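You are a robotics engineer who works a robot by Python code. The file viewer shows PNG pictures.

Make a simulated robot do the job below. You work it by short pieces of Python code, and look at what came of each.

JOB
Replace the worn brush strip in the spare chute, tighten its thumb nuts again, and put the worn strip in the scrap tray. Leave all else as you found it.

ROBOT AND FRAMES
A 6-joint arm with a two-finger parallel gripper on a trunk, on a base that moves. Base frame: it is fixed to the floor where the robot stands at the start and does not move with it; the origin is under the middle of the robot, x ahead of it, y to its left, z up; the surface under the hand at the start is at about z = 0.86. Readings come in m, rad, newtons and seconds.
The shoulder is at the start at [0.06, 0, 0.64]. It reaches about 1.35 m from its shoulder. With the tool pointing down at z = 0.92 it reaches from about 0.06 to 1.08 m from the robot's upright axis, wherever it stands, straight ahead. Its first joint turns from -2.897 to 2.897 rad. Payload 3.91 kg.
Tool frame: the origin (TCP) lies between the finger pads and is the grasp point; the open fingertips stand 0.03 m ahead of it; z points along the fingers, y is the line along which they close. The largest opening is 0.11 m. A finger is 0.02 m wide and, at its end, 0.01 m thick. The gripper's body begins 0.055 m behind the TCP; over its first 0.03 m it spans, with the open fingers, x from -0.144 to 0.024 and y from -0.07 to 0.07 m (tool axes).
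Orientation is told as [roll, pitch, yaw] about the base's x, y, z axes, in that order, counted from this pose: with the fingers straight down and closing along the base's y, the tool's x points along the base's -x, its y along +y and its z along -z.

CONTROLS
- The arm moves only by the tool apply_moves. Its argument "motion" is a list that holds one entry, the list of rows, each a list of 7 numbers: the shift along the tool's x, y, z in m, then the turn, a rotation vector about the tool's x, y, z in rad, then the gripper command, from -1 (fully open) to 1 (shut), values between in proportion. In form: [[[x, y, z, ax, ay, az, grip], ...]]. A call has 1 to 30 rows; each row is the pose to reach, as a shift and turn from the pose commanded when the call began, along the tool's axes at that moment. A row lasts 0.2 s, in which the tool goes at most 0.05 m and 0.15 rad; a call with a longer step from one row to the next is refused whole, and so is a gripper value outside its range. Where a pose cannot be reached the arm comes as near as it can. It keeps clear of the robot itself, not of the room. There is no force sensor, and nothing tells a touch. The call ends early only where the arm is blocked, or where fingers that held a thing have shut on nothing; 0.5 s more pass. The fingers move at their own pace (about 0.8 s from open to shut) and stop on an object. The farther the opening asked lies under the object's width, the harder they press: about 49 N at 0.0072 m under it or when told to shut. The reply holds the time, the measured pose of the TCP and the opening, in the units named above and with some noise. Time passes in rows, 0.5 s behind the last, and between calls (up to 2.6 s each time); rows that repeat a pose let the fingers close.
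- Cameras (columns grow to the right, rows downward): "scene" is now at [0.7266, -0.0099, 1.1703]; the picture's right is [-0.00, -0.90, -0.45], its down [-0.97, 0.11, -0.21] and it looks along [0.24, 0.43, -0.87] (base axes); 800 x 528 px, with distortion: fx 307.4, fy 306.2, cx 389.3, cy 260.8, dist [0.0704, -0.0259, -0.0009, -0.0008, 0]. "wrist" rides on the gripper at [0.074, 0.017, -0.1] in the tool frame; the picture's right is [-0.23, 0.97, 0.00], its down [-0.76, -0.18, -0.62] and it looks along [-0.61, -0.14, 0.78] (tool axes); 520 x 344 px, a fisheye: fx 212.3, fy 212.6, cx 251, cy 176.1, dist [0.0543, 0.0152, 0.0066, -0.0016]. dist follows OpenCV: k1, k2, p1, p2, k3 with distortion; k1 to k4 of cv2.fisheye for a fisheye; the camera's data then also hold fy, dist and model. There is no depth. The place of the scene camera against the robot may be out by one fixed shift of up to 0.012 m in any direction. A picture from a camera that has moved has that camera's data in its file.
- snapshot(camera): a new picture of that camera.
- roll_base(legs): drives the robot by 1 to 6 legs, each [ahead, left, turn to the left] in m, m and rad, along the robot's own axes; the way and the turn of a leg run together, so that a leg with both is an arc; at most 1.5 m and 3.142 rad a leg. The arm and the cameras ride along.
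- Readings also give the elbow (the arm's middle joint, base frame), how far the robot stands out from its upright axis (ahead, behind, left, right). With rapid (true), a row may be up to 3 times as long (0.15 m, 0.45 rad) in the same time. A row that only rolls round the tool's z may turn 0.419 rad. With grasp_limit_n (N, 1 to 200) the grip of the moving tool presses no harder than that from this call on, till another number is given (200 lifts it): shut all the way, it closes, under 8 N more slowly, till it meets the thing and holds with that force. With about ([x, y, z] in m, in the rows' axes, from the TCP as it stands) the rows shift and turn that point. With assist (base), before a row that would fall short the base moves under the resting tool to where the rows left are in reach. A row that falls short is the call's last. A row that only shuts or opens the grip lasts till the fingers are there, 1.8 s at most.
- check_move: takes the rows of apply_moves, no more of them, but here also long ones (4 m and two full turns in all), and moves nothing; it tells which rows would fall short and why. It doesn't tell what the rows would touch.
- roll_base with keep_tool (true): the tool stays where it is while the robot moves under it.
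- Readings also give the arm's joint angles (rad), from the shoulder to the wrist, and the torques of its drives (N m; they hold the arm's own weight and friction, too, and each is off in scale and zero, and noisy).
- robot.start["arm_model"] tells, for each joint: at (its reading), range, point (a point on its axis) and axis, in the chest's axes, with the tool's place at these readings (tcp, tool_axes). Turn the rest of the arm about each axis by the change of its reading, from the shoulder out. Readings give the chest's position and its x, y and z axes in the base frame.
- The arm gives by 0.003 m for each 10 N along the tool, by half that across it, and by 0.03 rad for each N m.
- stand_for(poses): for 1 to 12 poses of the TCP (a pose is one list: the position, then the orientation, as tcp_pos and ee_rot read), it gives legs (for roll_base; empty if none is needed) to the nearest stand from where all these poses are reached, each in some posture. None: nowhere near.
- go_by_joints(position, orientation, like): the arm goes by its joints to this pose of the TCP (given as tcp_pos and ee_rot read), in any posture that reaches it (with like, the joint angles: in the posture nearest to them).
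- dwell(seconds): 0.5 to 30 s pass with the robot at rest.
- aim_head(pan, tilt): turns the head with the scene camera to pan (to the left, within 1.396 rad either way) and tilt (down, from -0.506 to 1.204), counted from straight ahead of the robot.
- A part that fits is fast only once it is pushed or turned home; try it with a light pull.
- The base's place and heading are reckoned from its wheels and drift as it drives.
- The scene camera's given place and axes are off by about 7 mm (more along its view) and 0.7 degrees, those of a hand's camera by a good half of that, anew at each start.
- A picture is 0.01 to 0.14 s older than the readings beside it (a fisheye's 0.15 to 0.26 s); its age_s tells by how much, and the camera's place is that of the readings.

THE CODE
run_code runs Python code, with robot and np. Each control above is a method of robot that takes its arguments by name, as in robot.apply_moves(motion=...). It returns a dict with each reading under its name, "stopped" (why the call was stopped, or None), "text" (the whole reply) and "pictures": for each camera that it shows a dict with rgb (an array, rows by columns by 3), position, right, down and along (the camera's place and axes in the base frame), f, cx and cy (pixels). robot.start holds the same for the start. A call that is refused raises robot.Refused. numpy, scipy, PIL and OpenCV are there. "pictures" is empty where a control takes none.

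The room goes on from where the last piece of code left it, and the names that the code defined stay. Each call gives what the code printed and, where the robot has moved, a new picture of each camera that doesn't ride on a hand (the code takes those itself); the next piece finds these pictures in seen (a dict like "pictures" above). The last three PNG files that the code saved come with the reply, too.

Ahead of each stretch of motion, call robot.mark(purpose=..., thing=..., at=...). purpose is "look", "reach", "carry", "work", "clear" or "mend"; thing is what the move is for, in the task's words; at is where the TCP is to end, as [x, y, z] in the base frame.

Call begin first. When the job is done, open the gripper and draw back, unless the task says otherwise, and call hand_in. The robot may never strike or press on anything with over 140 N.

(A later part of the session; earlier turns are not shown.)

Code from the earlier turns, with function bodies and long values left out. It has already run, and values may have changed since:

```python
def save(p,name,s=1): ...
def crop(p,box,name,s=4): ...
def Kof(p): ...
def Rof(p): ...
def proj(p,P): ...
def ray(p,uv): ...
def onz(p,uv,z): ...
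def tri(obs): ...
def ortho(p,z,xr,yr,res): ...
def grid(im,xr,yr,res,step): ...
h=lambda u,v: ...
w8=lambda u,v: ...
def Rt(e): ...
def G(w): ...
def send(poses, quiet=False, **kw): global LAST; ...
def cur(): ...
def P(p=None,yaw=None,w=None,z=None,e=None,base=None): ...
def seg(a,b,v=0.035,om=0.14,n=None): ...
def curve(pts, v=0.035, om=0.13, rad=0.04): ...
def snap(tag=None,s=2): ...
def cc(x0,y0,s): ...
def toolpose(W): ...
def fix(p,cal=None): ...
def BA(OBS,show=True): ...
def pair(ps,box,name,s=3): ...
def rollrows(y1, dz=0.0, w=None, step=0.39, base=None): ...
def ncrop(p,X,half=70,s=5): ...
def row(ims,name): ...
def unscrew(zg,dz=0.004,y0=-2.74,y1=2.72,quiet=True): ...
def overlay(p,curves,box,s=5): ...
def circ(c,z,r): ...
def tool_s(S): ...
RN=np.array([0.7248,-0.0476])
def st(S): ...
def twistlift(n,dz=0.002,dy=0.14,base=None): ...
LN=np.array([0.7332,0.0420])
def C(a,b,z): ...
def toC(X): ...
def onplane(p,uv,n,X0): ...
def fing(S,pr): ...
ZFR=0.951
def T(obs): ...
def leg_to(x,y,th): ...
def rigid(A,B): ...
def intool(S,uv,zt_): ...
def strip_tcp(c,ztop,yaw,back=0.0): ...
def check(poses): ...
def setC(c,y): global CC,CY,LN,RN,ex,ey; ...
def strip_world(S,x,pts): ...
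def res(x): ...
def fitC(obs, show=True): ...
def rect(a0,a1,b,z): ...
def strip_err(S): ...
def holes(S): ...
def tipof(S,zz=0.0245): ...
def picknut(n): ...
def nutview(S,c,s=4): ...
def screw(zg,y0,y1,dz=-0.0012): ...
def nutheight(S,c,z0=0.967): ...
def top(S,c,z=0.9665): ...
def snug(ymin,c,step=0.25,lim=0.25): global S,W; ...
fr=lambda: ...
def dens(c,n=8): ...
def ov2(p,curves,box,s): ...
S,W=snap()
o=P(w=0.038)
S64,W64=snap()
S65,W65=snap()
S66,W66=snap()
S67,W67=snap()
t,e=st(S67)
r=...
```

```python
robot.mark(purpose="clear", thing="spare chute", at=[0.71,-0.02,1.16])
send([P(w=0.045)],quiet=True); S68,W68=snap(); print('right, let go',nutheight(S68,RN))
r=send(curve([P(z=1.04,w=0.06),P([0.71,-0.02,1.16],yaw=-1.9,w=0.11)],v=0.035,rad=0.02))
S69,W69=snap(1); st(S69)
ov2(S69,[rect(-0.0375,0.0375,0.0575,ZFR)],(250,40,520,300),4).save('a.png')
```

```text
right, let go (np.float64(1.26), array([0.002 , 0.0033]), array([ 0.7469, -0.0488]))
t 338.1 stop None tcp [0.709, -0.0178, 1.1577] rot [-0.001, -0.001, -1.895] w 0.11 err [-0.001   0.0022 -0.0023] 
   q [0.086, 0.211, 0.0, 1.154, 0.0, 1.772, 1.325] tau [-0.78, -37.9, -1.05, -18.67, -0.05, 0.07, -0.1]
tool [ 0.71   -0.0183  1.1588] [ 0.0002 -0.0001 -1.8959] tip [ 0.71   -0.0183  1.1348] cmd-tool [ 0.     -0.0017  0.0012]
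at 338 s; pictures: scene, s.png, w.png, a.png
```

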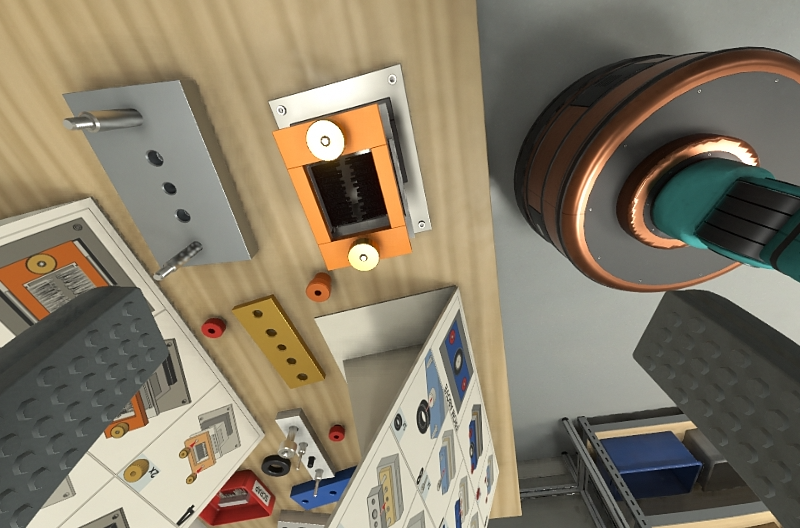

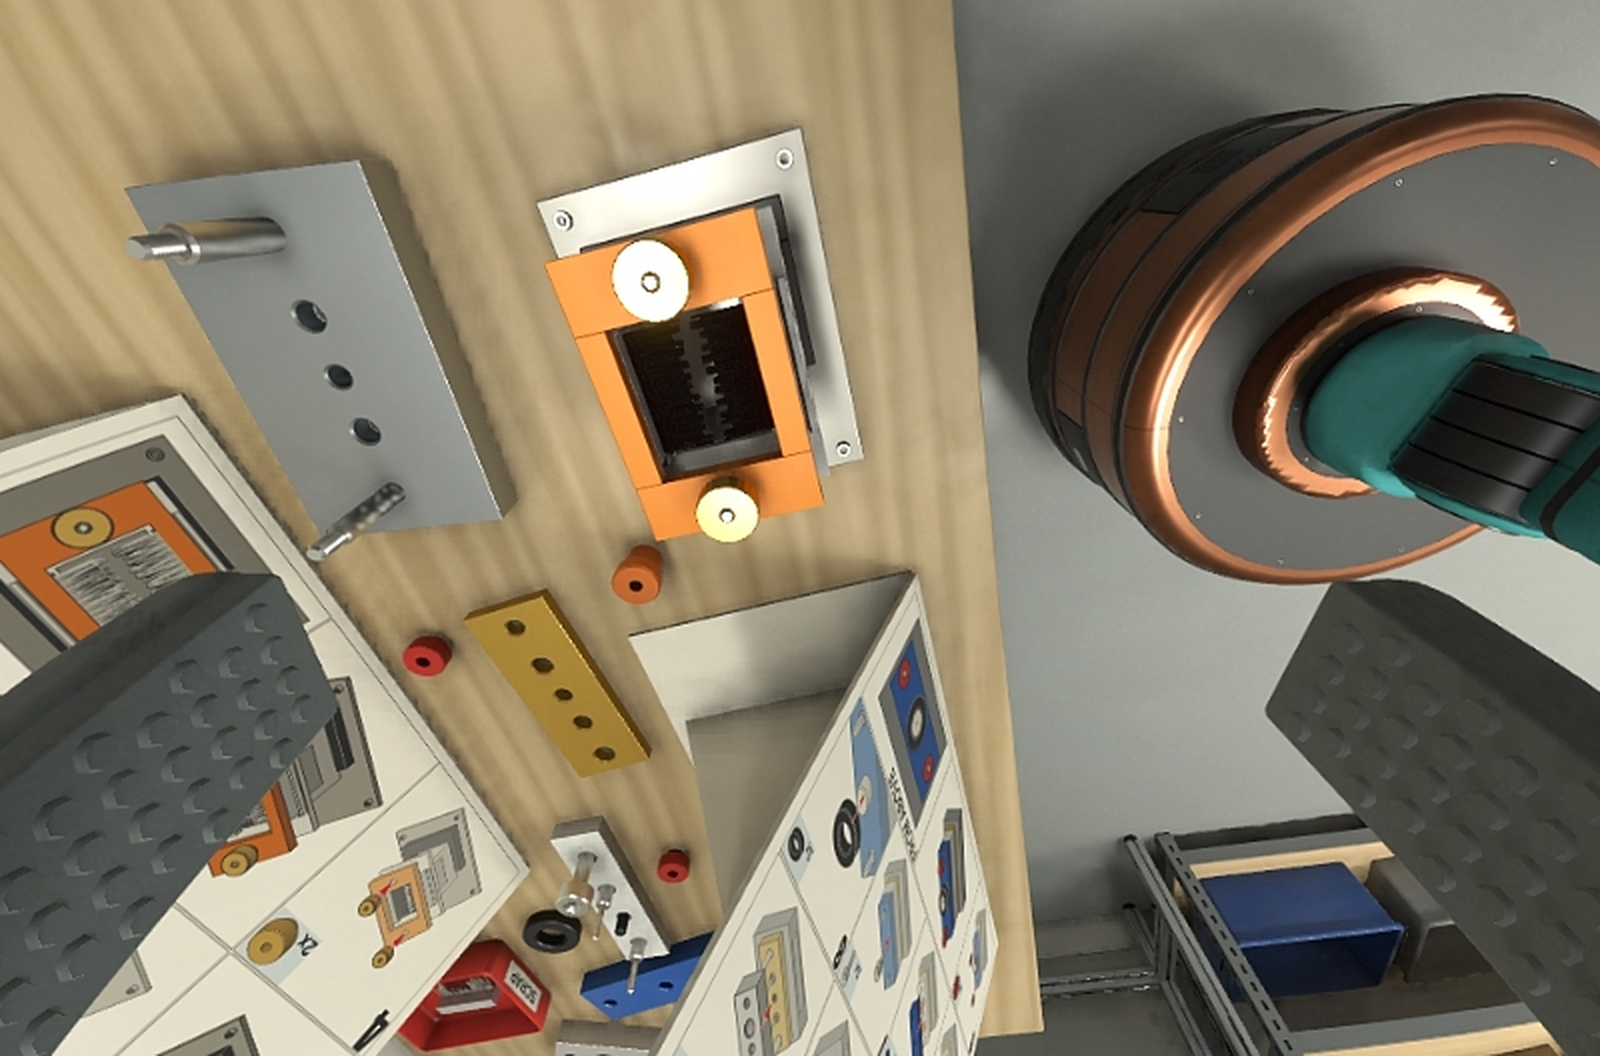

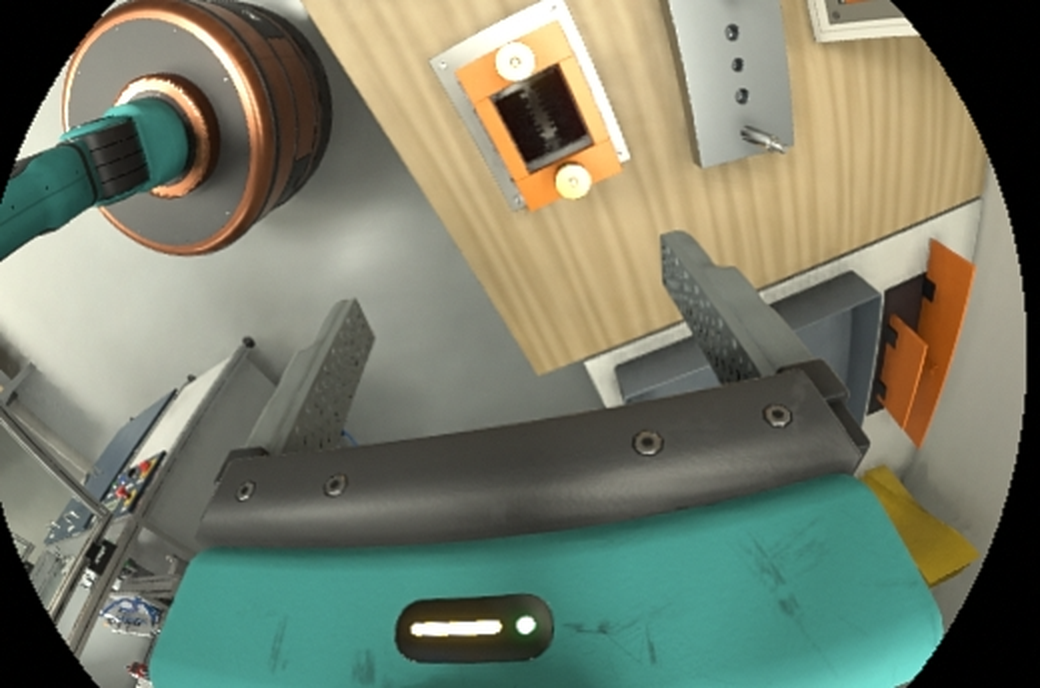

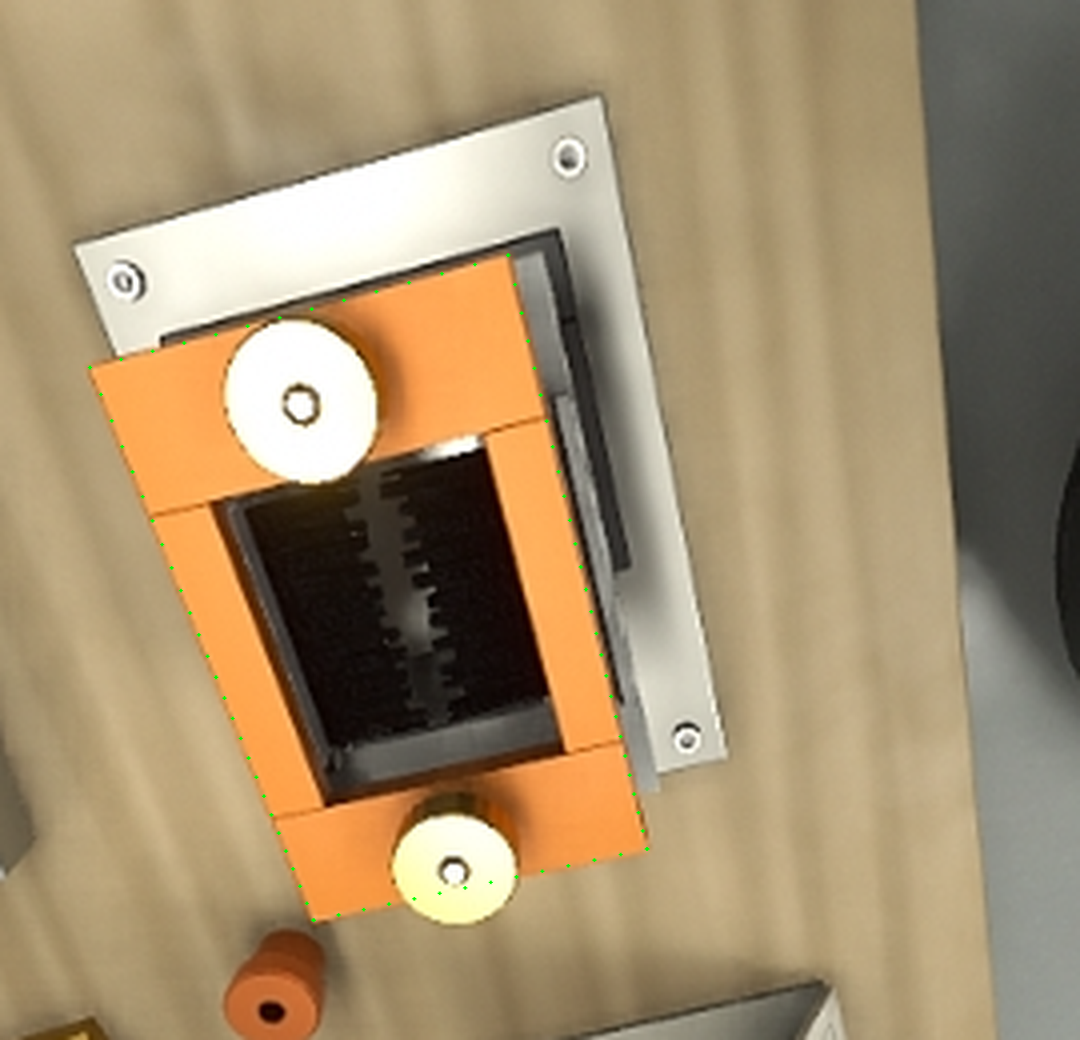

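Request:
hand_in()

```text
Handed in.
```

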